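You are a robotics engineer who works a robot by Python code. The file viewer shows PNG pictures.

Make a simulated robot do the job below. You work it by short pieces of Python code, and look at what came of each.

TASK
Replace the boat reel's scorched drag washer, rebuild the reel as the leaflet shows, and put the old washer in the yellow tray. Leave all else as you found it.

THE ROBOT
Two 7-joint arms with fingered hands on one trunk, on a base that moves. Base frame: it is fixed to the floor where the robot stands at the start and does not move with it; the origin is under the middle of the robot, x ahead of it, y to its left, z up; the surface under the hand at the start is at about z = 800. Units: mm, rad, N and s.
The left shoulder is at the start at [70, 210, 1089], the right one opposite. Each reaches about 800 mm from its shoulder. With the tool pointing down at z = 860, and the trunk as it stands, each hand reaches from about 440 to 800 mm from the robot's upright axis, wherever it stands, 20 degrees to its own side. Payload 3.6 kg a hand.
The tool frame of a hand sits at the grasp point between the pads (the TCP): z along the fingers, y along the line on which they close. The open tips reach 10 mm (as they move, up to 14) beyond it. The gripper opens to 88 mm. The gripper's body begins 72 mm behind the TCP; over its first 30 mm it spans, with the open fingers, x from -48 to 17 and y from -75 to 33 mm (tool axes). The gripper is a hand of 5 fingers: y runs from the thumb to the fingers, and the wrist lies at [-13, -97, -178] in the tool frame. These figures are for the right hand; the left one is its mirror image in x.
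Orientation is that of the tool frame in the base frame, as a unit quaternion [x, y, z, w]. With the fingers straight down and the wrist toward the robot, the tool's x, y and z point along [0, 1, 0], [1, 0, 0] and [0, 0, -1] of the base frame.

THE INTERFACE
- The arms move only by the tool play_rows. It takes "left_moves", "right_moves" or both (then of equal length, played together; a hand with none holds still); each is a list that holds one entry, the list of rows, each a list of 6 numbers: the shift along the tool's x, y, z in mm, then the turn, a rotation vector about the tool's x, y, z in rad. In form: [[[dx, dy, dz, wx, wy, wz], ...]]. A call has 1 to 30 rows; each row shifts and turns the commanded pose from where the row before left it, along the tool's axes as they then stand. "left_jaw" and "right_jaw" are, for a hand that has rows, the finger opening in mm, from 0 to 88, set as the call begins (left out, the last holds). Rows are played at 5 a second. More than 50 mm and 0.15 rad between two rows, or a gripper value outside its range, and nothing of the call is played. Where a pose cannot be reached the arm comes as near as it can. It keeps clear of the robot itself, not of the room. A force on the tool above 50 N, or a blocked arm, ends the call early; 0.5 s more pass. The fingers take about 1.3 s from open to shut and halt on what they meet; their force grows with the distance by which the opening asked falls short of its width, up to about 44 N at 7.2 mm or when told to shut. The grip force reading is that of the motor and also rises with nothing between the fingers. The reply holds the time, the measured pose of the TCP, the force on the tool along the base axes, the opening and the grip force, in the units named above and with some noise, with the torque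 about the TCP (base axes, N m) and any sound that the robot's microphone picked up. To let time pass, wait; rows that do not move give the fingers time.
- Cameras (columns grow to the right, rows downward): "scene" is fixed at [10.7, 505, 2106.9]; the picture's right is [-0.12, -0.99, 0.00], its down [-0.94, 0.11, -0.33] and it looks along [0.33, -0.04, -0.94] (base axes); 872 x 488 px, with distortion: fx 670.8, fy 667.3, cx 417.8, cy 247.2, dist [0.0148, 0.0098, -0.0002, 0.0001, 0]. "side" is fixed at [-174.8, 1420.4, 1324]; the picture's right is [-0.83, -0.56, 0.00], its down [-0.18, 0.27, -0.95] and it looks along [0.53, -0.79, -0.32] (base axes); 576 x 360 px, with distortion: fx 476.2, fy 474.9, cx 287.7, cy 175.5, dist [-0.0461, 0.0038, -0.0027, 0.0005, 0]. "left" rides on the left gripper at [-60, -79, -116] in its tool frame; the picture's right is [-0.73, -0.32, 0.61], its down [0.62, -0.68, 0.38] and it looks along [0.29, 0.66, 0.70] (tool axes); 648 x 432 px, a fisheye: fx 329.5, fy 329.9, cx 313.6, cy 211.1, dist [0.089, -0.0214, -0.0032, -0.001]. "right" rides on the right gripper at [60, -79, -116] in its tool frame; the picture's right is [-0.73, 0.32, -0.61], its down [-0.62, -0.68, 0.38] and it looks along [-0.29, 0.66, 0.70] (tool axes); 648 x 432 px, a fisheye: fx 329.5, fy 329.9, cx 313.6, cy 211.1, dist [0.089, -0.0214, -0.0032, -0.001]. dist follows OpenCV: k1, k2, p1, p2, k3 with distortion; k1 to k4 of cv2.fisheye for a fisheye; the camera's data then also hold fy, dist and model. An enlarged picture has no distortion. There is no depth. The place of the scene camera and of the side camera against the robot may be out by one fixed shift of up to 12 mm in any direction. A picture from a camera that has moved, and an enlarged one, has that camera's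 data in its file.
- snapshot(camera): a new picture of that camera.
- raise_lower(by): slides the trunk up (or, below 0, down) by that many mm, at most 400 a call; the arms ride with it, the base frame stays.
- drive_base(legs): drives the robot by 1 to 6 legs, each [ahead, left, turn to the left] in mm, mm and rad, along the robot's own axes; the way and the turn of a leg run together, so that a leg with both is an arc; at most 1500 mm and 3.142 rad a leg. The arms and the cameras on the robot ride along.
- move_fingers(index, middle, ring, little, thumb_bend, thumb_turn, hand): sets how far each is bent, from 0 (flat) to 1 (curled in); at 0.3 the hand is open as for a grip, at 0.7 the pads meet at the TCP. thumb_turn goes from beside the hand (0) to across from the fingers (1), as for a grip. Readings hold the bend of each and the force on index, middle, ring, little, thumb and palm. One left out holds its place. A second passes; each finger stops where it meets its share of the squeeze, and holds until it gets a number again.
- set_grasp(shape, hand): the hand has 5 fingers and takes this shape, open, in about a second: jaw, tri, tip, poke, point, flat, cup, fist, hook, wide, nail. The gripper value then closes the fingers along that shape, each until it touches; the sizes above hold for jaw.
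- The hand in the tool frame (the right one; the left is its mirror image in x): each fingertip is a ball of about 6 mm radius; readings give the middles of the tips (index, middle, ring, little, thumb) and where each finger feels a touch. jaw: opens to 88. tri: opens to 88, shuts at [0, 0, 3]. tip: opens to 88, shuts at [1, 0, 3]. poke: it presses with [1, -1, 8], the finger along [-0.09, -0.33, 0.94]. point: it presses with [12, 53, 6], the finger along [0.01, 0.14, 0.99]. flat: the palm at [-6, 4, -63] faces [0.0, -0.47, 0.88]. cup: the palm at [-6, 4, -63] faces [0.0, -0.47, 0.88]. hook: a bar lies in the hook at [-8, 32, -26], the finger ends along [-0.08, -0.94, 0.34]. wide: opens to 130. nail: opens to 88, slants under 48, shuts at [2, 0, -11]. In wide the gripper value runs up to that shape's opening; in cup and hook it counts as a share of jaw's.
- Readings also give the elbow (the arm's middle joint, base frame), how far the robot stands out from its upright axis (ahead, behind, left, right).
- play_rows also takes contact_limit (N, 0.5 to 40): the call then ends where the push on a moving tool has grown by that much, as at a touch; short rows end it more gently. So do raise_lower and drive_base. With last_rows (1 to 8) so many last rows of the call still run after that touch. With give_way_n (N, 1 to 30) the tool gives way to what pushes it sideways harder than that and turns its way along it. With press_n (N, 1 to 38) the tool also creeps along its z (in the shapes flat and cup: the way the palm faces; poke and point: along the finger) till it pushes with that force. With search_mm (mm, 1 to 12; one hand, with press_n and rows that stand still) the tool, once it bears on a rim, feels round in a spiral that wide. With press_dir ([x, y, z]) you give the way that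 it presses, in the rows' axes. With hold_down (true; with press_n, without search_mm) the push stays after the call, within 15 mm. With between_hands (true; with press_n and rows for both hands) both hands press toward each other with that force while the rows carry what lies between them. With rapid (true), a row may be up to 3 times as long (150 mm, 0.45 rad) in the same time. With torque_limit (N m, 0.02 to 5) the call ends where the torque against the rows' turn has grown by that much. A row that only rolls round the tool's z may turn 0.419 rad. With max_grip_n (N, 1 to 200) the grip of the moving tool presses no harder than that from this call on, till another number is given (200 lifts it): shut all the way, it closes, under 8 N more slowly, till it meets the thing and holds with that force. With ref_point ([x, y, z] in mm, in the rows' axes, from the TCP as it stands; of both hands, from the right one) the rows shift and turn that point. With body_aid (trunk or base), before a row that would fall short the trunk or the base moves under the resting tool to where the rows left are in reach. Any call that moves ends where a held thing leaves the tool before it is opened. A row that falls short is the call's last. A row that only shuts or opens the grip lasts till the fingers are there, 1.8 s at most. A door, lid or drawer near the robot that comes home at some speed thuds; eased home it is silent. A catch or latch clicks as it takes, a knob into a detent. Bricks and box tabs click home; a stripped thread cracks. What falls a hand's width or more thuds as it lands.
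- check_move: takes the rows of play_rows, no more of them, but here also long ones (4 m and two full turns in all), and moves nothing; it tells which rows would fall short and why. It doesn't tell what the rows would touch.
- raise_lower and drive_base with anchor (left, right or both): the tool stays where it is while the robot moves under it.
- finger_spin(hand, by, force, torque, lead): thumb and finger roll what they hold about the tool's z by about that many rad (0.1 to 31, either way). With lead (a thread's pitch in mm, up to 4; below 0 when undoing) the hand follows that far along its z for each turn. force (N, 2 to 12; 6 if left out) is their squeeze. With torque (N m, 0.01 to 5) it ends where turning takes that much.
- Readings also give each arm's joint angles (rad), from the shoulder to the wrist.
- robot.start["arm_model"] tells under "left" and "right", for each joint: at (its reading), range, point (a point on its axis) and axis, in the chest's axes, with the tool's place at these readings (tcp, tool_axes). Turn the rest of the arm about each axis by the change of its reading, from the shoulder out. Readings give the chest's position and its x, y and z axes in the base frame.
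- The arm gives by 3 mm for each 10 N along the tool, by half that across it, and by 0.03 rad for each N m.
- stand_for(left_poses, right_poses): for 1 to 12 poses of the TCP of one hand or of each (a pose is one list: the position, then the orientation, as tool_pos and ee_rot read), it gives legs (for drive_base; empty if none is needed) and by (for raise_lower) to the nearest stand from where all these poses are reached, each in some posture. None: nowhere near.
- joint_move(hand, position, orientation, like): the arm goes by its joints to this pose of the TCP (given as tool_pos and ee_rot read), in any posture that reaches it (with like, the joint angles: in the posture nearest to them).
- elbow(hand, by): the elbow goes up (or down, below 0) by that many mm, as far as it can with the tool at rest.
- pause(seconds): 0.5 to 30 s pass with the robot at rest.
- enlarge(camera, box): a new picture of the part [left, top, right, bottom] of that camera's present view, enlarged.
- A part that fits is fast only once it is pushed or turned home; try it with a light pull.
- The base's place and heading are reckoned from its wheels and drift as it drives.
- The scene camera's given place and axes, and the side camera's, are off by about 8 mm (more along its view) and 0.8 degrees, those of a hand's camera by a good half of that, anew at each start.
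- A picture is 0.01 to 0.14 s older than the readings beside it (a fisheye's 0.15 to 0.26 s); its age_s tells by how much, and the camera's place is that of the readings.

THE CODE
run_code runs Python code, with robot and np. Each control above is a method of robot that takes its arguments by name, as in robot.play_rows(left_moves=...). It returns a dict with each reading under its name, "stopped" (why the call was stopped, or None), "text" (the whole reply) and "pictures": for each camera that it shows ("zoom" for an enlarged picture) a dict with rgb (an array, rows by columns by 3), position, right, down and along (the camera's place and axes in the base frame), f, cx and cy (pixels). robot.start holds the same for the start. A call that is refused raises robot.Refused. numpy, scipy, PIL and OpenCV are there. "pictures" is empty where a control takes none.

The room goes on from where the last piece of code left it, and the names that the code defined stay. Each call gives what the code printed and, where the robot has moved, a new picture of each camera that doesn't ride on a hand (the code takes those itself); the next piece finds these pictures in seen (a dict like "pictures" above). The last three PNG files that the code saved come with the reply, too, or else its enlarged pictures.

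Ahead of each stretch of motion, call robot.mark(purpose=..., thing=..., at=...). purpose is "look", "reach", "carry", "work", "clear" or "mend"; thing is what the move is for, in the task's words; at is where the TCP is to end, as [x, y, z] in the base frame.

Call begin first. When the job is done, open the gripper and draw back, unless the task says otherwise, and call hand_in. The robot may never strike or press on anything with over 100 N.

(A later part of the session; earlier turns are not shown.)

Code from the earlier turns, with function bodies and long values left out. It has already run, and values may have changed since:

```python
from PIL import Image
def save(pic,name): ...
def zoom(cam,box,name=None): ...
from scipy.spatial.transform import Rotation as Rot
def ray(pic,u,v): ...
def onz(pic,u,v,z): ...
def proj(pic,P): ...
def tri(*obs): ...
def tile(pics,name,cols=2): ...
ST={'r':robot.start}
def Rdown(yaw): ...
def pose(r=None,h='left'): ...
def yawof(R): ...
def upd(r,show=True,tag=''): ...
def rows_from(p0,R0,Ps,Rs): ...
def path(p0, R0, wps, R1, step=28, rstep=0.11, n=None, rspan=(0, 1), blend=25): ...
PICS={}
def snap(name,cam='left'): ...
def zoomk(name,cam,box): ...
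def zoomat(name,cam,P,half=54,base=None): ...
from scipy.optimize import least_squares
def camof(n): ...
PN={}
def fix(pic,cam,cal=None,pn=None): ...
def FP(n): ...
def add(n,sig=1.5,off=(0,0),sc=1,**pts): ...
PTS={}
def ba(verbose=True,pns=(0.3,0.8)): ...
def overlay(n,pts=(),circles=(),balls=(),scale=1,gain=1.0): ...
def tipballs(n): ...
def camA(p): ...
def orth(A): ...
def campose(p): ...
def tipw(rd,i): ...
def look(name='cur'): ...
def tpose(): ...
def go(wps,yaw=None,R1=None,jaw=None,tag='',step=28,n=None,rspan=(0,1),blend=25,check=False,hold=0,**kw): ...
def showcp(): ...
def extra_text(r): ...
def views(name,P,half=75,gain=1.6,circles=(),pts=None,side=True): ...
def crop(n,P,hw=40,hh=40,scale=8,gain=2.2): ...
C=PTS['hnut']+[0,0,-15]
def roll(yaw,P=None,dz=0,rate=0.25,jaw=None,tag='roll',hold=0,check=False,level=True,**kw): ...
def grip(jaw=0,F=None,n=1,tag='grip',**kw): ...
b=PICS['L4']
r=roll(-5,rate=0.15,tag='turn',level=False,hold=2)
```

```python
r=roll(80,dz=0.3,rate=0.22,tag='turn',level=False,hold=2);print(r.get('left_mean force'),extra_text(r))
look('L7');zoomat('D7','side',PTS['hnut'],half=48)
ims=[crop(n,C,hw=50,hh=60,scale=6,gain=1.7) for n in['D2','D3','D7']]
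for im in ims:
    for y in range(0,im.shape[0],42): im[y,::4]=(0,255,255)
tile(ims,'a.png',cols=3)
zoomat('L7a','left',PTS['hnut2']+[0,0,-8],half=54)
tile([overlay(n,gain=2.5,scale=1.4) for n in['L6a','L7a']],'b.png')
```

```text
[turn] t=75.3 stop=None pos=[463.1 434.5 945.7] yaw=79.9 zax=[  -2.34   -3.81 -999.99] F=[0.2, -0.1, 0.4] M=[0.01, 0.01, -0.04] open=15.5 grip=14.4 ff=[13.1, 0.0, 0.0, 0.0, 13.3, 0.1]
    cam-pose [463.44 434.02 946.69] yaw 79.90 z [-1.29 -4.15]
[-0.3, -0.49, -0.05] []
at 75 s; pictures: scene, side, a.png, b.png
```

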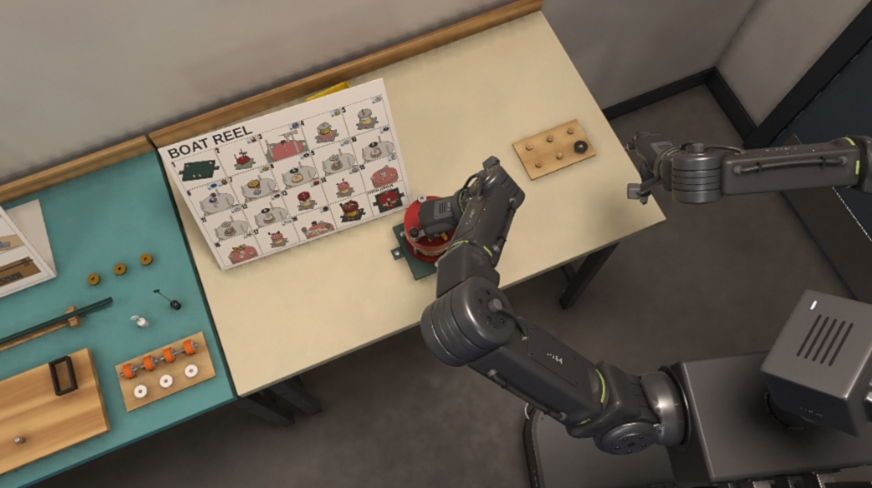

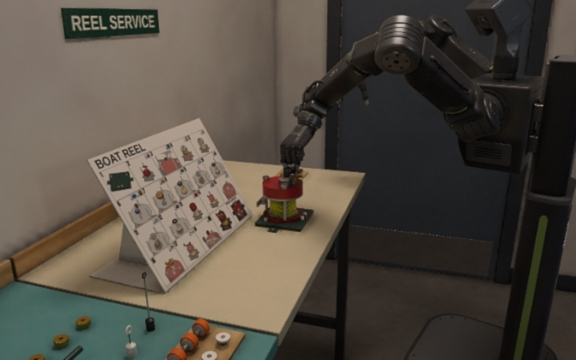

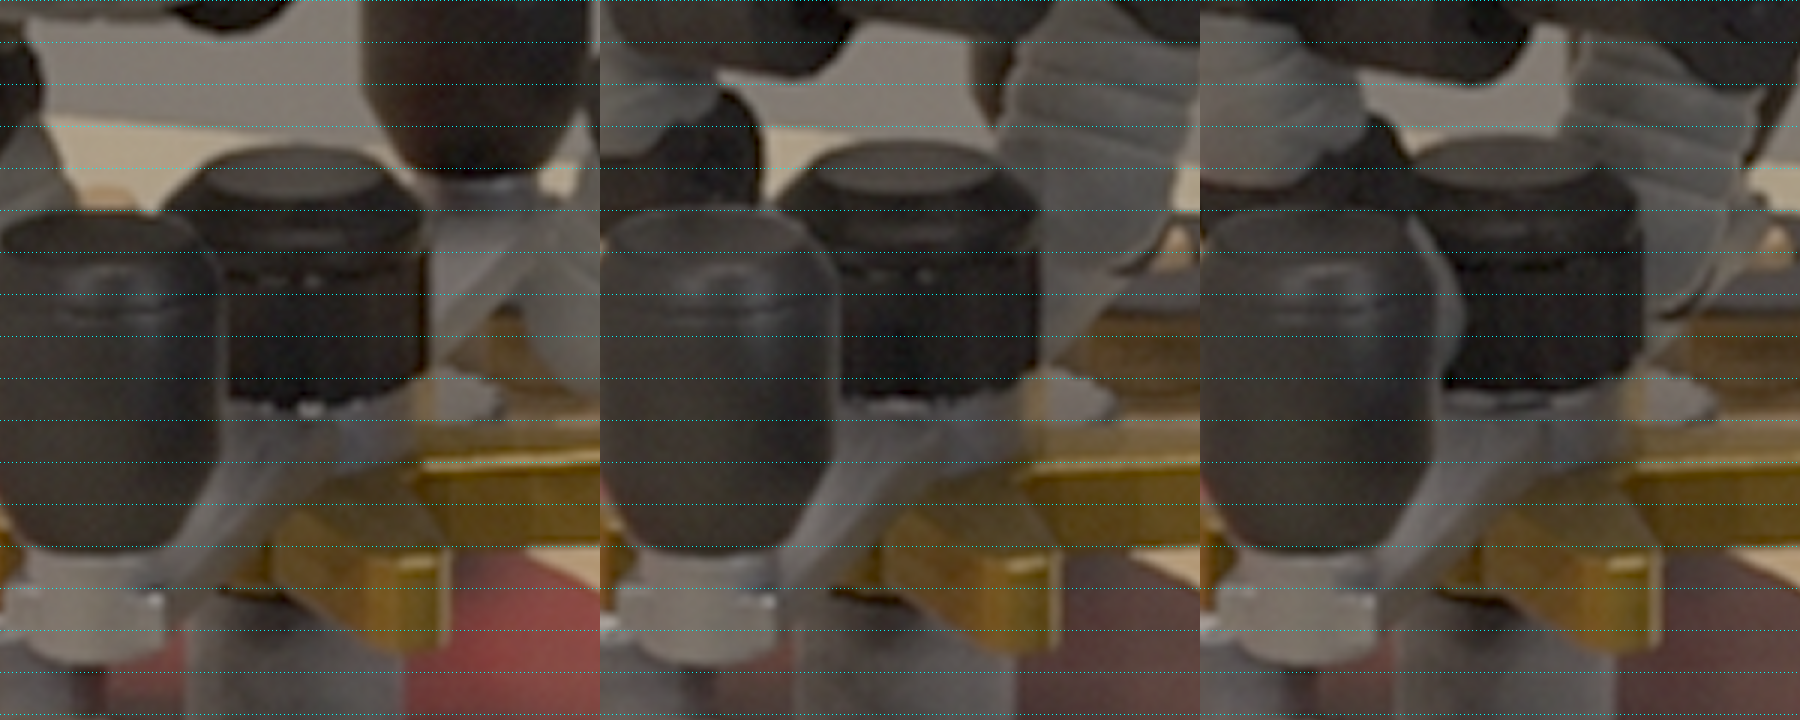

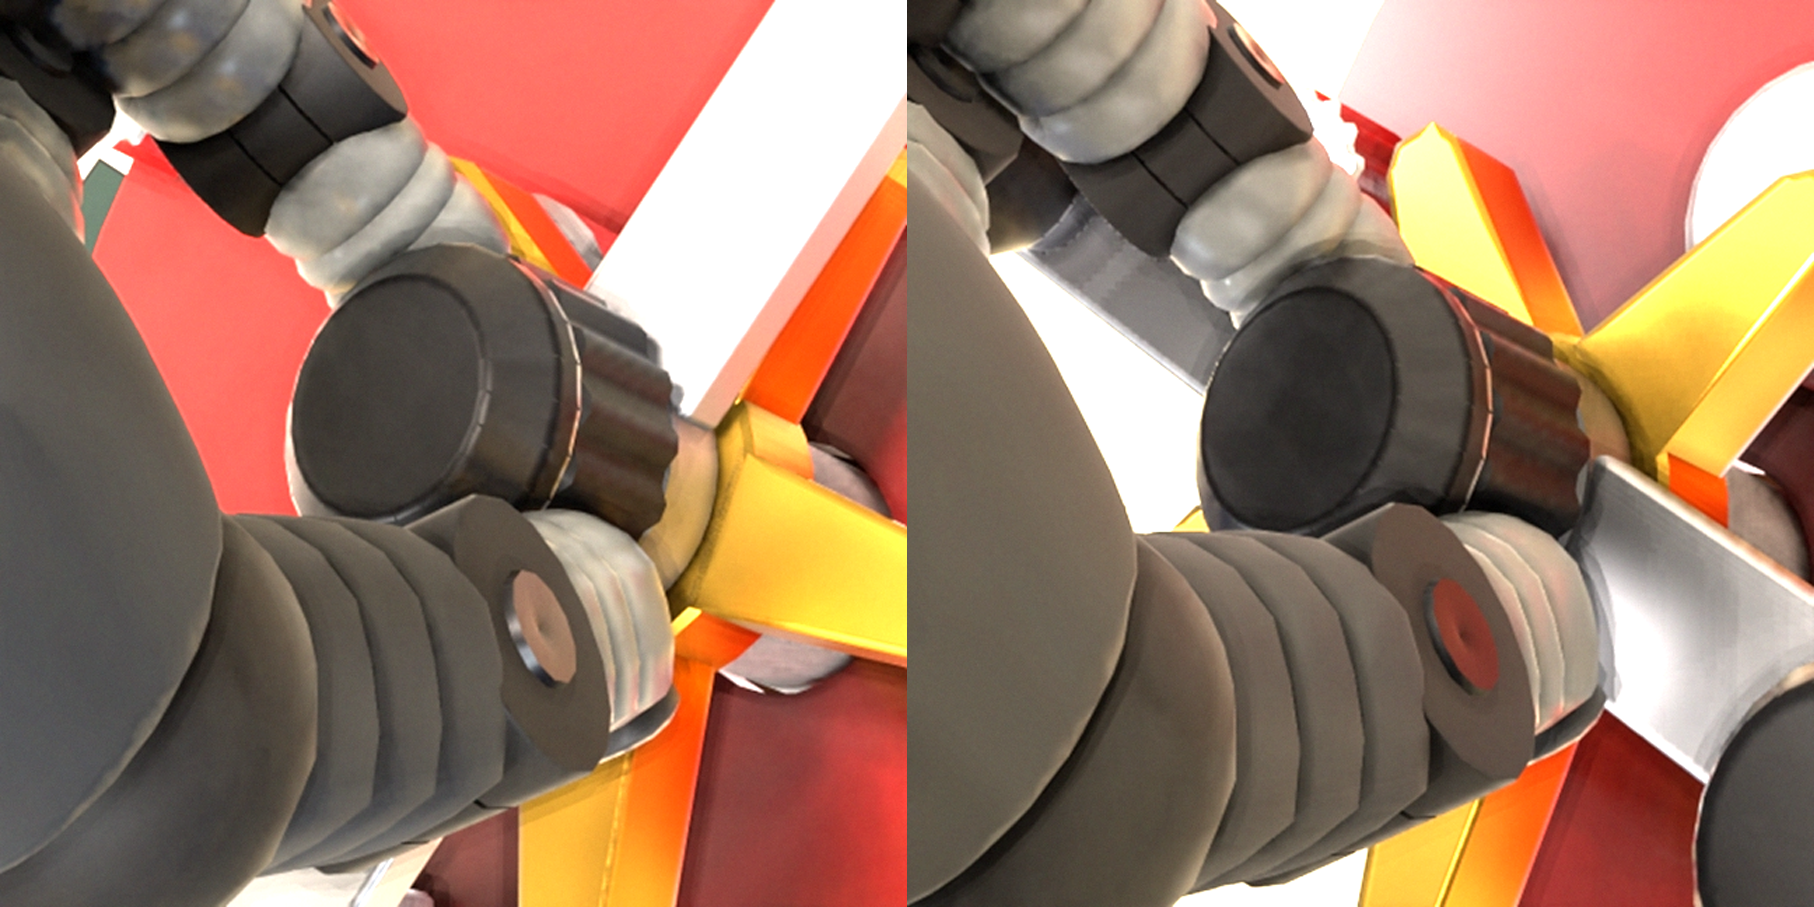

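```python
for y in[-80,-100,-120,95,105]: print(y,roll(y,check=True))
def mf(r): return np.array(r.get('left_mean force',r['left_contact_force']))
def stroke_undo(P,a=-95,b=85,wopen=28,F=14,pitch=1.0,pull=1.2,rate=0.3,first=False):
    if not first:
        grip(wopen,tag='open')
        roll(a,P=P,rate=0.38,tag='back')
    grip(0,F=F)
    r=roll(b,P=np.array(P)+[0,0,pitch*(b-a)/360+pull],rate=rate,tag='turn',level=False,hold=3)
    print('    mean force',mf(r),extra_text(r))
    return r
NP=np.array([462.8,434.9,946.8])
r=stroke_undo(NP)
look('L8');zoomat('D8','side',PTS['hnut'],half=48)
ims=[crop(n,C,hw=50,hh=60,scale=6,gain=1.7) for n in['D2','D7','D8']]
for im in ims:
    for y in range(0,im.shape[0],42): im[y,::4]=(0,255,255)
tile(ims,'a.png',cols=3)
```

```text
-80 every row is in reach
-100 left hand would fall short: row 16 (row 16: joint 5, 6 at its end (1 is at the shoulder); short by 2.0 mm and 0.105 rad; the last pose is in reach with the trunk moved by 50.0 mm; with body_aid the robot looks for a place from which the rows are in reach)
-120 left hand would fall short: row 15, 16, 17 (row 15: joint 5, 6 at its end (1 is at the shoulder); short by 1.0 mm and 0.192 rad; the last pose is in reach with the trunk moved by 250.0 mm; with body_aid the robot looks for a place from which the rows are in reach)
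95 every row is in reach
105 every row is in reach
[open] t=77.0 stop=None pos=[463.1 434.7 945.7] yaw=79.8 zax=[  -2.35   -3.81 -999.99] F=[0.6, -0.9, 0.9] M=[0.02, -0.02, 0.02] open=27.9 grip=0.0 ff=[0.0, 0.0, 0.0, 0.0, 0.0, 0.0]
    cam-pose [463.43 434.07 946.7 ] yaw 79.81 z [-1.59 -4.25]
[back] t=79.7 stop=None pos=[463.4 432.4 944.9] yaw=-93.0 zax=[   6.2     7.84 -999.95] F=[-0.1, -0.5, 0.2] M=[-0.04, 0.0, -0.06] open=29.1 grip=0.1 ff=[0.2, 0.0, 0.1, 0.0, 0.1, 0.0]
    cam-pose [461.79 432.07 946.84] yaw -93.18 z [7.48 5.85]
[grip] t=80.8 stop=None pos=[461.9 433.2 945.4] yaw=-93.0 zax=[   6.15    5.84 -999.96] F=[-0.5, -0.8, 1.0] M=[-0.02, -0.01, 0.0] open=14.8 grip=10.7 ff=[2.3, 0.0, 0.0, 0.0, 0.5, 0.0]
    cam-pose [461.14 431.83 946.92] yaw -93.15 z [6.74 4.41]
[turn] t=83.1 stop=stopped in row 8 (left hand): the held thing left the tool; the commanded pose is now the measured one pos=[461.9 435.4 948.2] yaw=4.0 zax=[  11.11    6.05 -999.92] F=[-1.5, -6.7, 3.0] M=[-0.09, 0.03, 0.0] open=0.1 grip=13.3 ff=[0.3, 0.0, 0.0, 0.1, 0.1, 0.0]
    cam-pose [460.96 435.9  948.67] yaw 3.79 z [10.39  4.42]
    mean force [-1.5 -6.7  3. ] ['stopped in row 8 (left hand): the held thing left the tool; the commanded pose is now the measured one']
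at 83 s; pictures: scene, side, a.png
```

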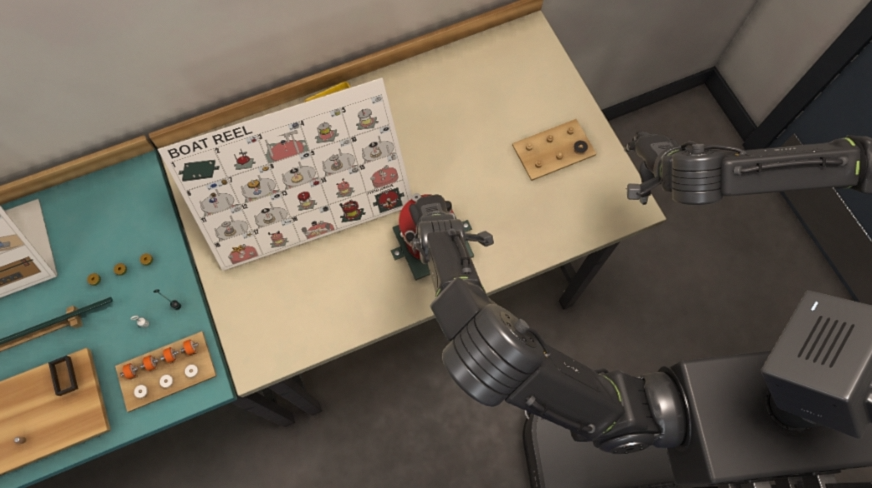

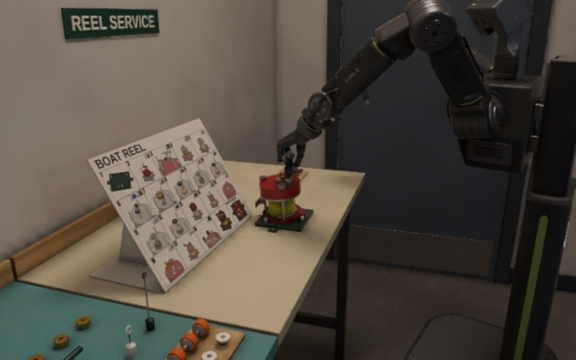

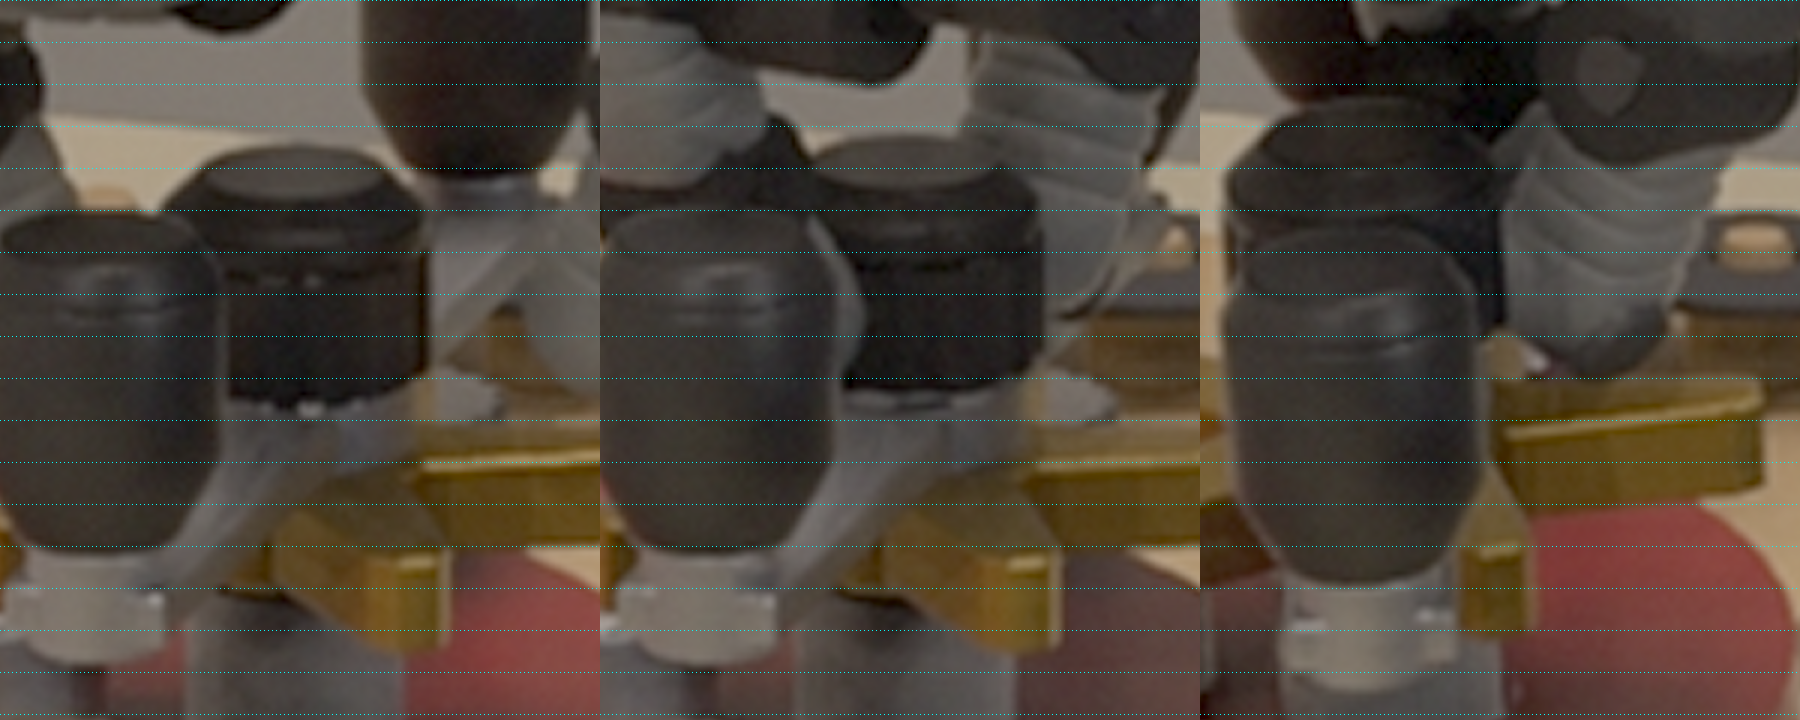

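```python
save(PICS['L8'],'a.png')
zoomat('L8a','left',PTS['hnut2']+[0,0,-30],half=120,base=PICS['L8'])
Image.fromarray(overlay('L8a',pts=list(PTS.values()),gain=1.6,scale=1.5)).save('b.png')
zoomk('D8b','side',[240,150,330,240])
Image.fromarray(overlay('D8b',pts=list(PTS.values()),gain=1.8,scale=3)).save('c.png')
print(ST['r']['left_fingertips'],ST['r']['left_joint angles'],ST['r']['left_elbow'],ST['r']['chest position'])
```

```text
[[-2.0, 1.2, 2.7], [7.1, -3.2, -40.5], [21.5, -6.1, -46.0], [30.7, -7.3, -52.1], [-1.0, -6.4, 3.2]] [-0.178, 2.484, -0.424, 2.004, 2.309, -0.14, 0.112] [139.5, 406.7, 1312.8] [1.8, 1.6, 1087.7]
at 83 s; pictures: a.png, b.png, c.png
```

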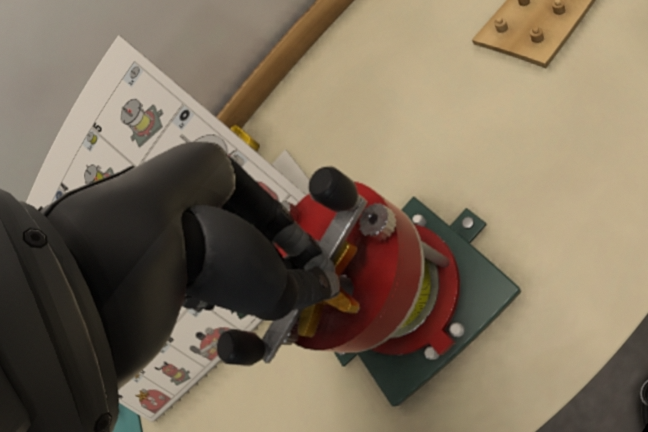

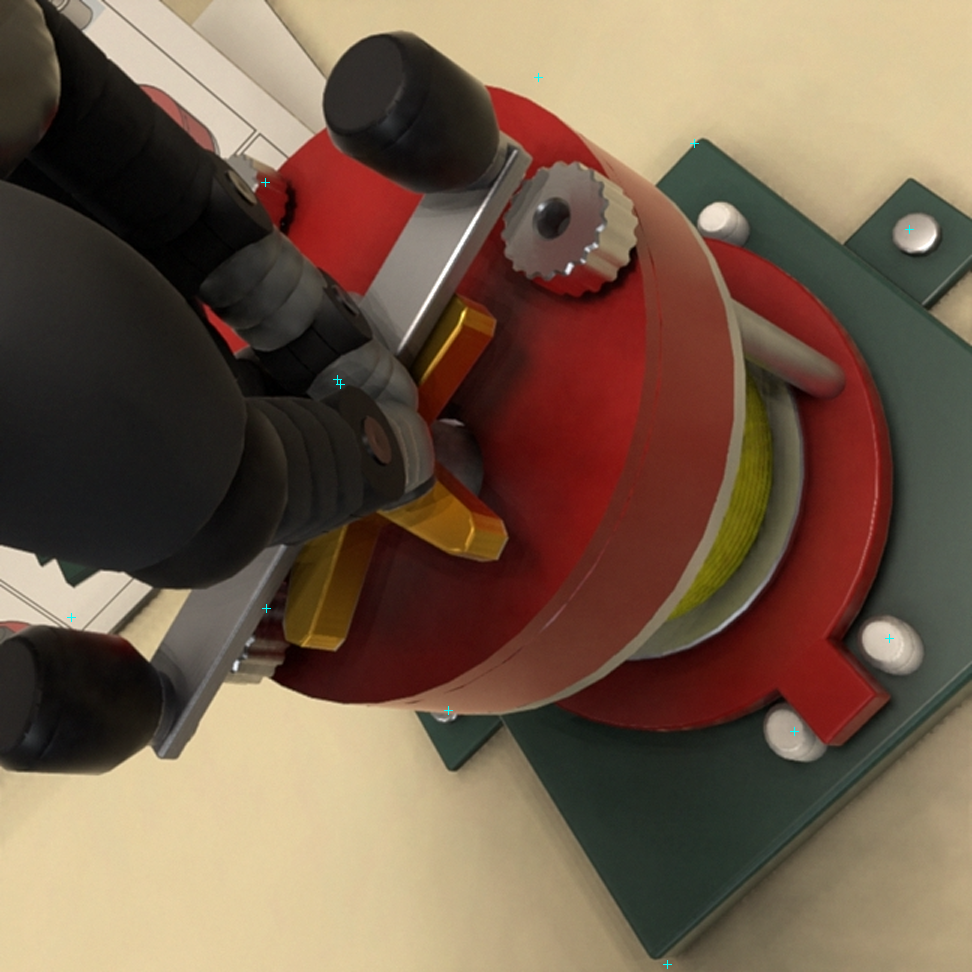

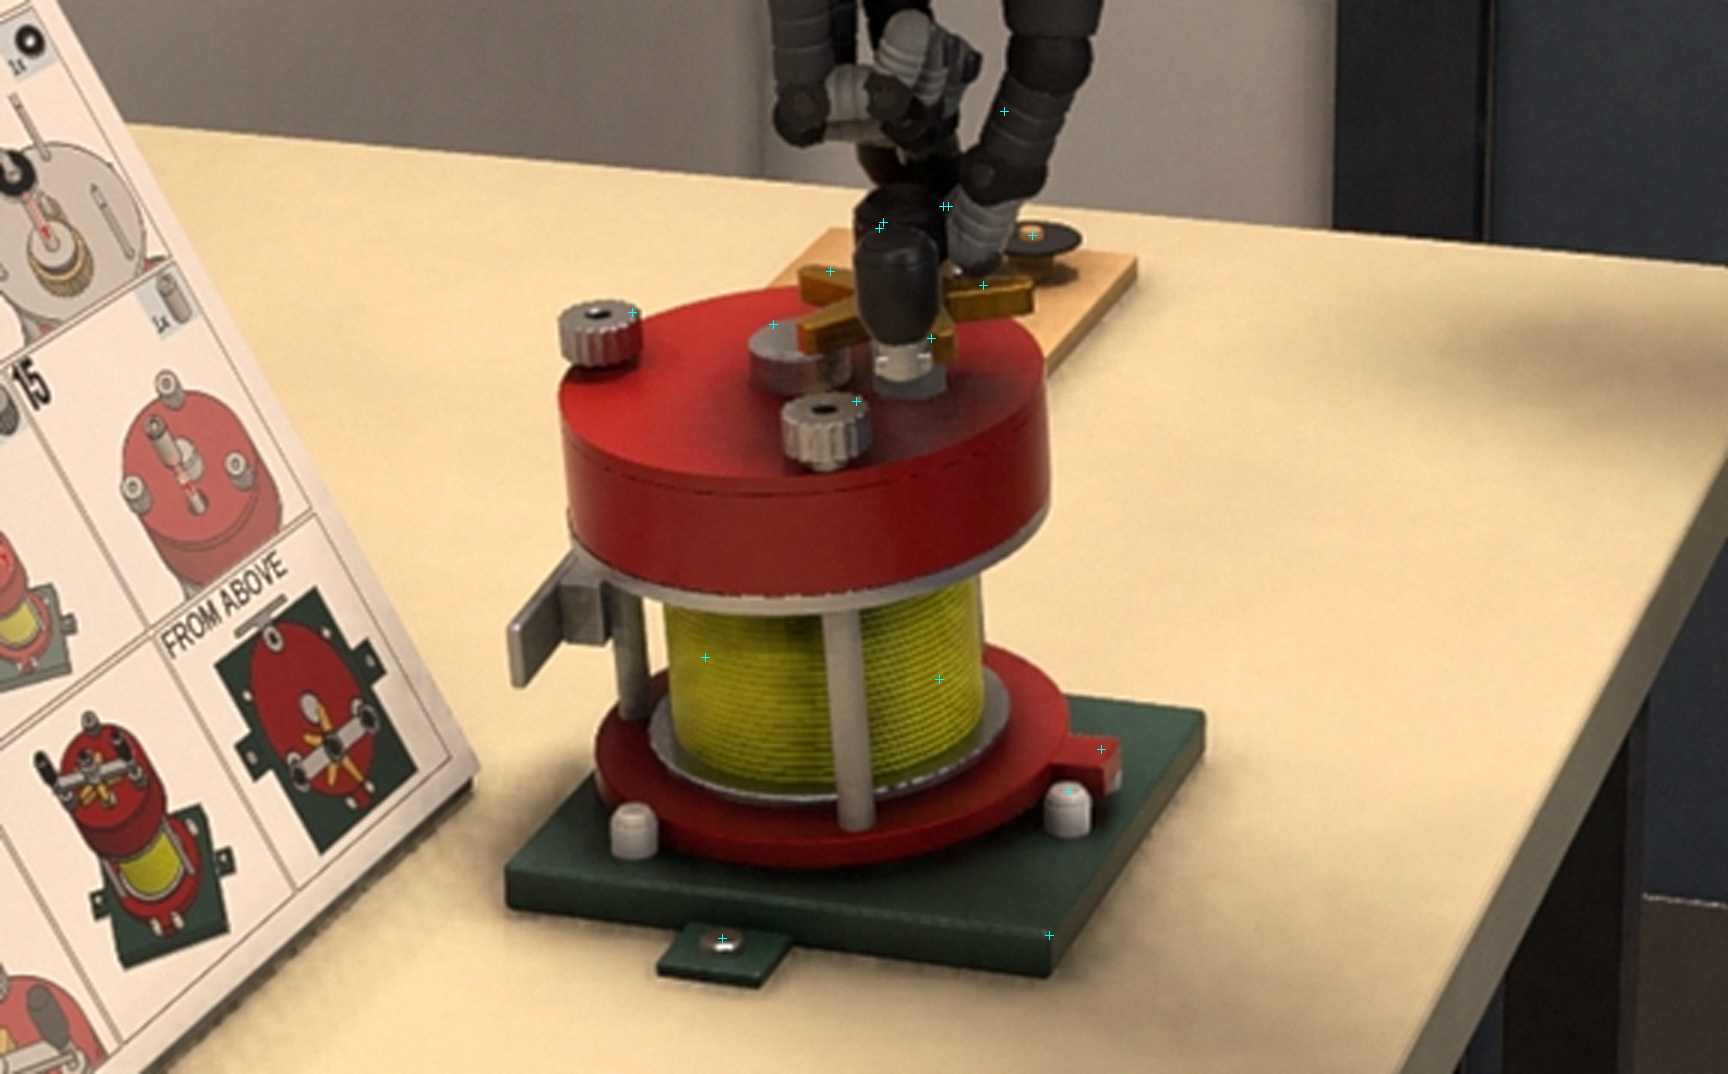

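```python
robot.mark(purpose='mend',thing='boat reel',at=[456,415,949])
r=go([456,415,949],n=12,tag='ease back',hold=2);print(mf(r),extra_text(r))
look('L9')
zoomat('L9a','left',PTS['hnut2']+[0,0,-30],half=120,base=PICS['L9'])
Image.fromarray(overlay('L9a',pts=list(PTS.values()),gain=1.6,scale=1.5)).save('b.png')
zoomk('D9b','side',[240,150,330,240])
Image.fromarray(overlay('D9b',pts=list(PTS.values()),gain=1.8,scale=3)).save('c.png')
```

```text
[ease back] t=86.6 stop=None pos=[455.8 415.5 947.2] yaw=3.5 zax=[   6.86    7.29 -999.95] F=[-0.4, 0.0, 0.2] M=[0.05, -0.03, -0.03] open=0.1 grip=14.1 ff=[0.1, 0.0, 0.0, 0.0, 0.0, 0.0]
    cam-pose [455.53 415.01 948.39] yaw 3.42 z [8.24 8.75]
[-0.49 -0.13 -0.25] []
at 88 s; pictures: scene, side, b.png, c.png
```

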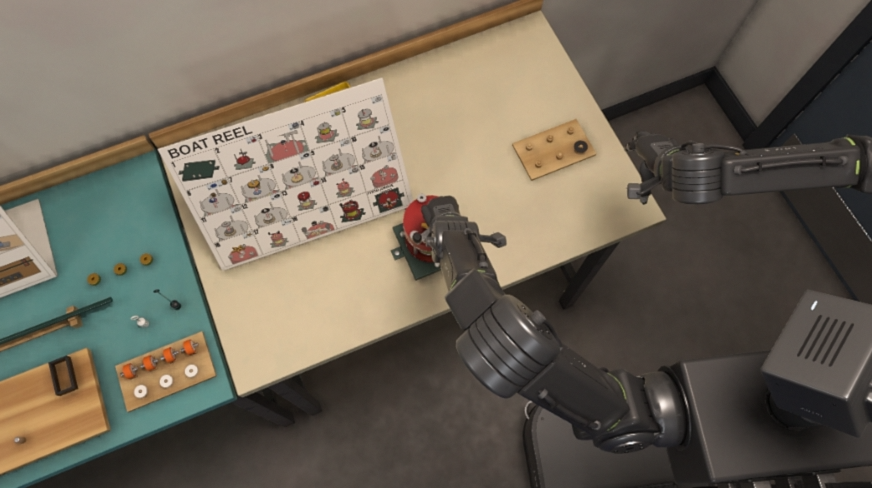

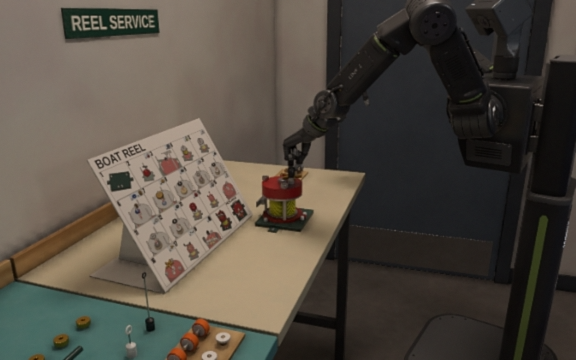

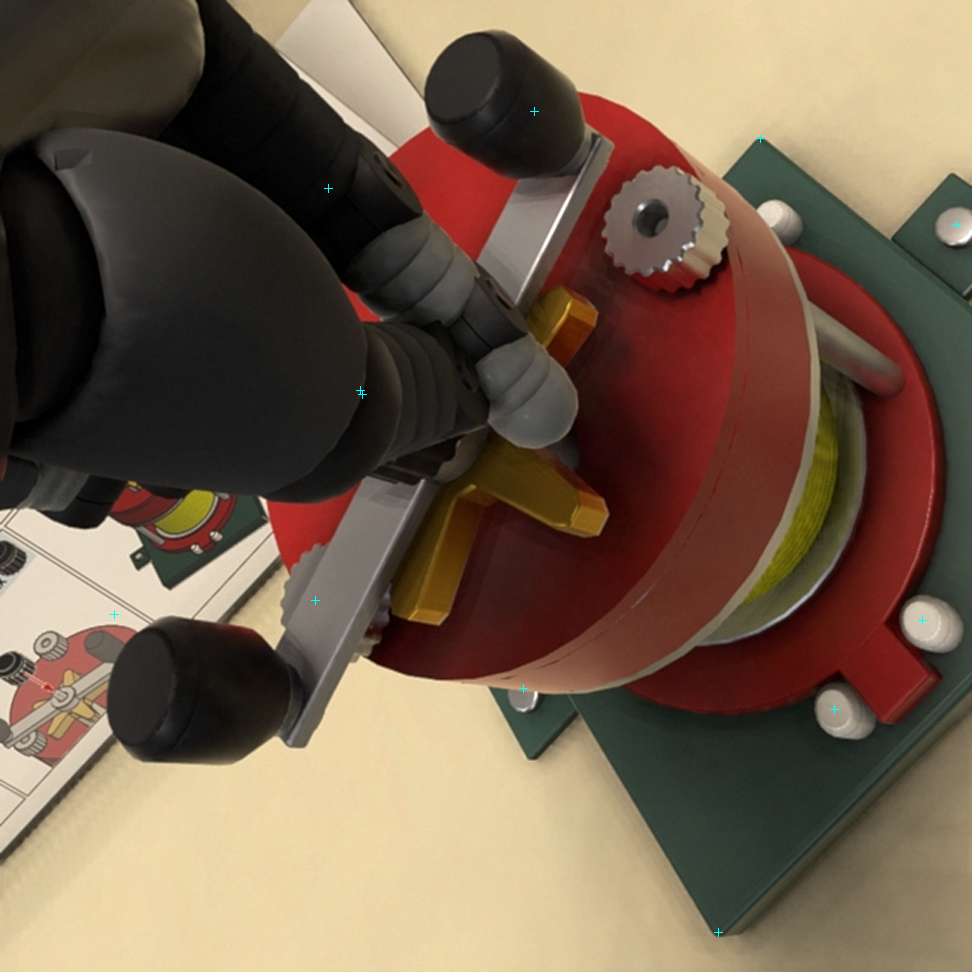

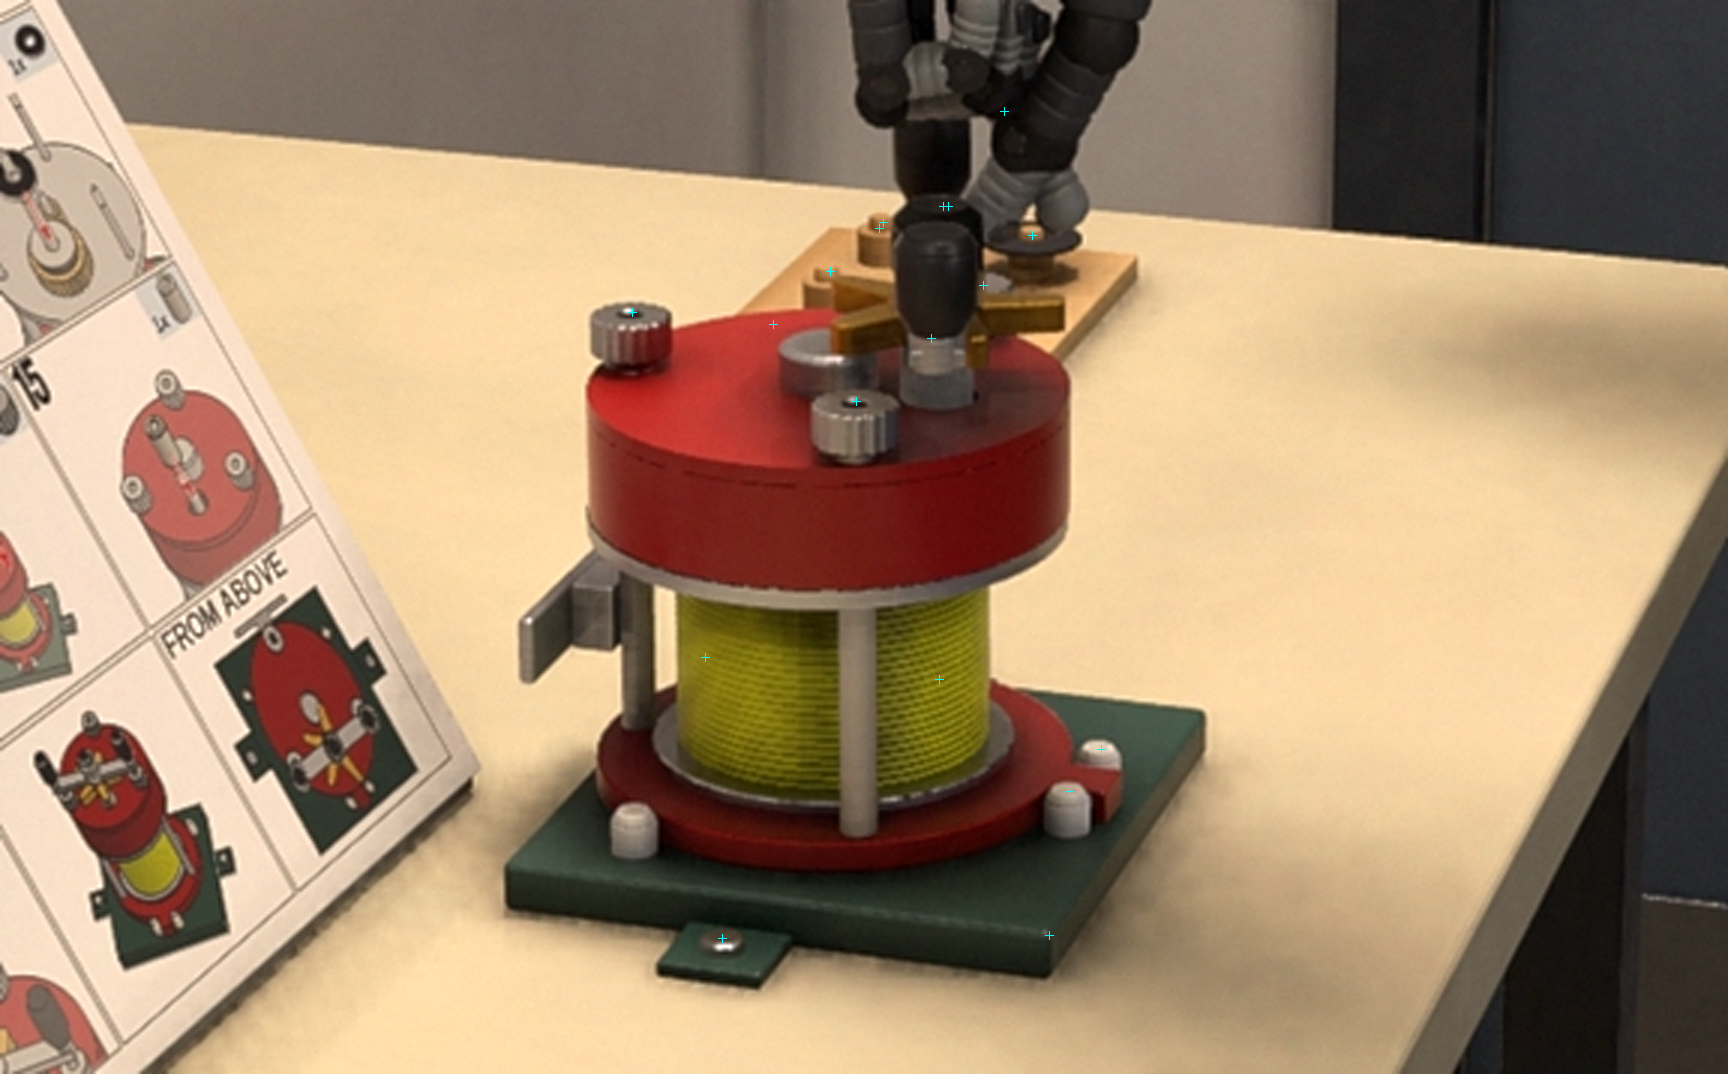

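```python
AM=robot.start['arm_model']['left']
at=np.array(AM['at']);pt=np.array(AM['point']);axs=np.array(AM['axis']);rng=np.array(AM['range'])
TA=np.array(AM['tool_axes']).T
def fk(q):
    R=np.eye(3);t=np.zeros(3);js=[]
    for i in range(7):
        a=axs[i]/np.linalg.norm(axs[i]);js.append((R@pt[i]+t,R@a))
        Q=Rot.from_rotvec(a*(q[i]-at[i])).as_matrix()
        t=t+R@(pt[i]-Q@pt[i]);R=R@Q
    return R@np.array(AM['tcp'])+t,R@TA,js
r=ST['r'];q=np.array(r['left_joint angles']);print(q,fk(q)[0]+r['chest position'],r['left_tool_pos'],fk(q)[2][3][0]+r['chest position'],r['left_elbow'])
def ik(P,R,chest,q0,ez=None):
    def f(q):
        p,Q,js=fk(q);e=np.r_[(p+chest-P),300*Rot.from_matrix(R.T@Q).as_rotvec()]
        m=(q-rng.mean(1))/(rng[:,1]-rng[:,0])*2
        return np.r_[e,2*m**3,0.05*(q-q0)] if ez is None else np.r_[e,0.3*(js[3][0][2]+chest[2]-ez)]
    s=least_squares(f,np.clip(q0,rng[:,0]+.01,rng[:,1]-.01),bounds=(rng[:,0],rng[:,1]))
    return s.x,np.linalg.norm(s.fun[:6])
for dz in[0,100,200,300]:
    for P in([463,435,946],[534,455,918]):
        print('trunk',dz,P);q=np.array([0.131,1.836,-0.003,1.986,1.424,-1.091,0.784])
        for y in[-90,-60,-30,0,30,60,90,120]:
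            q,e=ik(np.array(P,float),Rdown(np.radians(y)),np.array([2,1.5,1089.+dz]),q)
            print('  ',y,q,round(e,1),'margin %.2f'%np.min(np.minimum(q-rng[:,0],rng[:,1]-q)),'elbow',fk(q)[2][3][0]+[2,1.5,1089.+dz])
```

```text
[-0.19  2.55 -0.42  2.07  2.28 -0.09  0.2 ] [455.94 414.54 951.25] [455.8, 415.5, 947.2] [ 143.17  391.   1326.38] [141.4, 391.8, 1326.5]
trunk 0 [463, 435, 946]
   -90 [-0.72  2.1   0.31  1.25  2.77 -1.41 -1.85] 0.1 margin 0.00 elbow [ 198.31  469.93 1193.89]
   -60 [-0.48  1.84  0.33  1.51  2.43 -1.14 -1.2 ] 0.0 margin 0.28 elbow [ 135.68  503.2  1157.56]
   -30 [ 0.11  1.72 -0.15  1.76  1.99 -0.92 -0.46] 0.0 margin 0.50 elbow [  93.7   513.62 1135.99]
   0 [ 0.18  1.85 -0.28  1.96  1.54 -0.78  0.43] 0.0 margin 0.55 elbow [  83.57  506.59 1171.76]
   30 [-0.09  2.03 -0.09  2.06  1.24 -0.91  1.29] 0.0 margin 0.45 elbow [ 110.97  486.25 1219.65]
   60 [-0.34  2.25  0.06  2.02  1.33 -1.11  1.87] 0.0 margin 0.31 elbow [ 162.42  447.4  1262.84]
   90 [-0.52  2.44  0.14  1.87  1.63 -1.27  2.23] 0.0 margin 0.13 elbow [ 212.79  404.55 1281.13]
   120 [-0.66  2.57  0.14  1.63  1.98 -1.41  2.47] 1.0 margin 0.00 elbow [ 252.13  373.23 1276.97]
trunk 0 [534, 455, 918]
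   -90 [-1.07  2.24  0.48  0.93  2.86 -1.41 -1.96] 24.1 margin 0.00 elbow [ 257.7   442.53 1164.47]
   -60 [-1.03  2.06  0.65  1.08  2.66 -1.16 -1.43] 0.1 margin 0.13 elbow [ 219.17  471.83 1153.63]
   -30 [-0.76  1.93  0.49  1.42  2.31 -0.78 -0.72] 0.0 margin 0.39 elbow [ 171.62  492.33 1159.33]
   0 [-0.55  1.95  0.27  1.65  1.7  -0.62  0.3 ] 0.0 margin 0.60 elbow [ 157.7   491.33 1179.38]
   30 [-0.58  2.08  0.26  1.75  1.28 -0.8   1.22] 0.0 margin 0.49 elbow [ 178.18  474.58 1204.49]
   60 [-0.69  2.27  0.29  1.7   1.35 -1.05  1.77] 0.0 margin 0.30 elbow [ 221.6   438.98 1229.24]
   90 [-0.82  2.46  0.3   1.51  1.64 -1.25  2.1 ] 0.0 margin 0.10 elbow [ 267.58  395.07 1236.67]
   120 [-0.93  2.57  0.27  1.28  1.95 -1.41  2.34] 13.3 margin 0.00 elbow [ 296.49  370.14 1223.69]
trunk 100 [463, 435, 946]
   -90 [-1.05  2.04  0.49  1.23  2.71 -1.27 -1.94] 0.1 margin 0.10 elbow [ 214.08  476.99 1243.06]
   -60 [-0.82  1.84  0.4   1.49  2.51 -0.92 -1.39] 0.0 margin 0.34 elbow [ 155.13  502.79 1233.48]
   -30 [-0.31  1.63  0.05  1.74  1.9  -0.72 -0.52] 0.0 margin 0.70 elbow [ 103.43  516.09 1198.91]
   0 [ 0.17  1.65 -0.45  1.94  1.22 -0.7   0.54] 0.0 margin 0.57 elbow [  93.92  516.69 1205.95]
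   30 [ 0.97  1.53 -1.17  2.04  0.84 -1.12  1.24] 0.0 margin 0.29 elbow [ 110.09  515.15 1176.35]
   60 [ 1.94  1.34 -2.21  2.01  0.88 -1.41  1.85] 0.1 margin 0.00 elbow [ 164.09  502.76 1208.09]
   90 [ 2.13  1.01 -2.57  1.81  1.25 -1.41  2.34] 16.4 margin 0.00 elbow [ 231.66  461.73 1263.18]
   120 [ 2.03  0.88 -2.57  1.57  1.57 -1.41  2.65] 47.3 margin 0.00 elbow [ 267.24  436.05 1259.73]
trunk 100 [534, 455, 918]
   -90 [ 1.69  0.86 -2.44  0.71  2.86 -1.41 -2.08] 11.4 margin 0.00 elbow [ 284.55  431.06 1194.23]
   -60 [ 1.26  1.15 -1.42  1.02  2.18 -1.2  -1.36] 0.0 margin 0.22 elbow [ 216.61  477.73 1148.  ]
   -30 [ 0.95  1.29 -1.07  1.36  1.8  -0.89 -0.64] 0.0 margin 0.53 elbow [ 167.3   497.62 1137.56]
   0 [ 0.95  1.36 -1.13  1.6   1.25 -0.78  0.32] 0.0 margin 0.63 elbow [ 151.36  504.06 1147.05]
   30 [ 1.22  1.32 -1.45  1.7   0.86 -1.02  1.14] 0.0 margin 0.39 elbow [ 169.93  499.67 1157.92]
   60 [ 1.66  1.16 -1.99  1.65  0.9  -1.28  1.75] 0.0 margin 0.13 elbow [ 218.    480.18 1191.65]
   90 [ 1.89  0.88 -2.4   1.46  1.28 -1.37  2.2 ] 0.0 margin 0.05 elbow [ 276.48  433.72 1236.9 ]
   120 [ 1.87  0.68 -2.57  1.18  1.71 -1.41  2.45] 12.2 margin 0.00 elbow [ 314.79  390.14 1240.16]
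trunk 200 [463, 435, 946]
   -90 [ 1.19  1.15 -1.59  1.07  2.29 -1.31 -1.88] 0.0 margin 0.10 elbow [ 209.94  478.82 1234.3 ]
   -60 [ 0.66  1.29 -0.95  1.35  2.07 -1.01 -1.33] 0.0 margin 0.40 elbow [ 149.08  498.47 1215.92]
   -30 [ 0.15  1.35 -0.48  1.61  1.69 -0.69 -0.58] 0.0 margin 0.72 elbow [ 107.98  506.7  1215.93]
   0 [ 0.36  1.46 -0.82  1.81  0.96 -0.58  0.62] 0.0 margin 0.70 elbow [ 108.21  512.52 1245.81]
   30 [ 0.71  1.41 -1.18  1.91  0.59 -0.96  1.4 ] 0.0 margin 0.45 elbow [ 128.21  508.4  1239.95]
   60 [ 1.31  1.28 -1.81  1.88  0.67 -1.3   1.95] 0.0 margin 0.11 elbow [ 180.55  495.27 1253.57]
   90 [ 1.73  1.02 -2.35  1.72  1.07 -1.39  2.45] 0.0 margin 0.03 elbow [ 250.25  459.66 1299.23]
   120 [ 1.8   0.8  -2.54  1.48  1.54 -1.38  2.73] 0.0 margin 0.03 elbow [ 294.77  418.76 1318.21]
trunk 200 [534, 455, 918]
   -90 [ 1.32  0.75 -2.22  0.41  2.86 -1.41 -2.2 ] 17.1 margin 0.00 elbow [ 299.19  401.58 1214.16]
   -60 [ 0.96  0.97 -1.16  0.77  2.1  -1.16 -1.55] 0.0 margin 0.25 elbow [ 236.25  448.89 1188.59]
   -30 [ 0.61  1.1  -0.79  1.18  1.72 -0.82 -0.8 ] 0.0 margin 0.60 elbow [ 177.28  474.64 1174.01]
   0 [ 0.63  1.2  -0.96  1.44  1.13 -0.62  0.29] 0.0 margin 0.79 elbow [ 161.98  487.79 1193.29]
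   30 [ 0.85  1.19 -1.25  1.54  0.67 -0.87  1.22] 0.0 margin 0.54 elbow [ 180.87  484.74 1205.18]
   60 [ 1.24  1.08 -1.74  1.49  0.73 -1.17  1.82] 0.0 margin 0.25 elbow [ 230.33  466.24 1230.09]
   90 [ 1.51  0.85 -2.16  1.29  1.12 -1.29  2.25] 0.0 margin 0.12 elbow [ 289.15  424.63 1260.86]
   120 [ 1.53  0.63 -2.35  0.94  1.59 -1.39  2.45] 0.0 margin 0.03 elbow [ 328.77  374.39 1258.85]
trunk 300 [463, 435, 946]
   -90 [ 0.91  0.92 -1.37  0.69  2.23 -1.31 -2.09] 0.1 margin 0.10 elbow [ 238.66  436.58 1266.61]
   -60 [ 0.49  1.05 -0.8   1.07  1.99 -1.   -1.52] 0.0 margin 0.41 elbow [ 168.08  466.42 1249.84]
   -30 [ 0.13  1.07 -0.44  1.36  1.59 -0.69 -0.79] 0.0 margin 0.73 elbow [ 116.48  473.65 1237.18]
   0 [ 0.26  1.23 -0.83  1.57  0.8  -0.46  0.59] 0.0 margin 0.94 elbow [ 120.97  492.25 1277.18]
   30 [ 0.39  1.2  -0.99  1.67  0.38 -0.84  1.43] 0.0 margin 0.57 elbow [ 136.78  486.76 1271.93]
   60 [ 0.88  1.12 -1.55  1.64  0.49 -1.18  2.  ] 0.0 margin 0.24 elbow [ 192.66  474.26 1289.47]
   90 [ 1.28  0.94 -2.06  1.48  0.91 -1.3   2.47] 0.0 margin 0.11 elbow [ 259.93  442.35 1319.92]
   120 [ 1.4   0.75 -2.28  1.22  1.4  -1.32  2.72] 0.0 margin 0.09 elbow [ 302.81  403.22 1331.39]
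trunk 300 [534, 455, 918]
   -90 [ 0.97  0.63 -1.2   0.2   2.04 -1.39 -2.25] 46.0 margin 0.02 elbow [ 293.59  370.05 1250.61]
   -60 [ 0.88  0.64 -0.76  0.2   1.81 -1.21 -1.89] 13.7 margin 0.16 elbow [ 282.65  377.16 1242.07]
   -30 [ 0.9   0.56  0.22  0.03  0.94 -0.98 -1.61] 22.4 margin 0.00 elbow [ 289.15  378.75 1253.86]
   0 [ 0.89  0.51  0.74  0.03  0.32 -0.68 -1.11] 57.1 margin 0.00 elbow [ 285.58  376.19 1245.26]
   30 [ 0.91  0.42  0.11  0.03  0.19 -0.46  0.01] 75.8 margin 0.00 elbow [ 308.54  338.44 1242.86]
   60 [ 0.95  0.33 -0.61  0.03  0.13 -0.7   1.16] 66.3 margin 0.00 elbow [ 325.41  292.58 1238.3 ]
   90 [ 0.99  0.27 -0.66  0.03  0.06 -1.04  1.69] 35.5 margin 0.00 elbow [ 333.81  275.71 1244.58]
   120 [ 1.05  0.37 -1.68  0.22  1.14 -1.34  2.16] 0.7 margin 0.08 elbow [ 326.13  293.44 1240.01]
at 88 s; pictures: none, as the robot has not moved
```

```python
robot.mark(purpose='mend',thing='handle nut',at=[463,435,975])
r=go([455.5,415,972],yaw=3,tag='lift',step=14)
r=go([463,435,975],yaw=0,jaw=32,tag='over',step=14)
r=upd(robot.elbow(hand='left',by=-150),tag='elbow');print(r['left_joint angles'],r['left_elbow'],extra_text(r));showcp()
views('L10',PTS['hnut2']+[0,0,-8],half=100)
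```

```text
[lift] t=89.0 stop=None pos=[455.7 413.6 969.7] yaw=3.0 zax=[   7.11   -1.23 -999.97] F=[0.4, 0.1, -0.1] M=[-0.04, 0.0, 0.0] open=0.1 grip=14.6 ff=[0.0, 0.1, 0.1, 0.0, 0.0, 0.0]
    cam-pose [457.25 413.57 972.69] yaw 2.98 z [ 4.97 -1.31]
[over] t=90.8 stop=None pos=[463.2 436.6 972.9] yaw=0.2 zax=[  -5.66    2.82 -999.98] F=[-0.2, 0.0, 0.4] M=[0.02, -0.04, -0.01] open=30.1 grip=0.0 ff=[0.0, 0.1, 0.1, 0.0, 0.1, 0.0]
    cam-pose [462.29 435.71 975.1 ] yaw 0.06 z [-4.74  2.8 ]
[elbow] t=92.3 stop=None pos=[463.  436.4 973.4] yaw=0.0 zax=[  -8.49    0.   -999.96] F=[-0.2, 0.1, -0.5] M=[-0.01, 0.01, -0.01] open=30.1 grip=0.1 ff=[0.0, 0.0, 0.0, 0.0, 0.1, 0.1]
[0.342, 1.758, -0.253, 1.951, 1.534, -0.99, 0.394] [78.0, 514.2, 1140.3] []
    cam-pose [460.67 436.17 974.04] yaw -0.03 z [-4.    0.97]
at 92 s; pictures: scene, side, a.png
```

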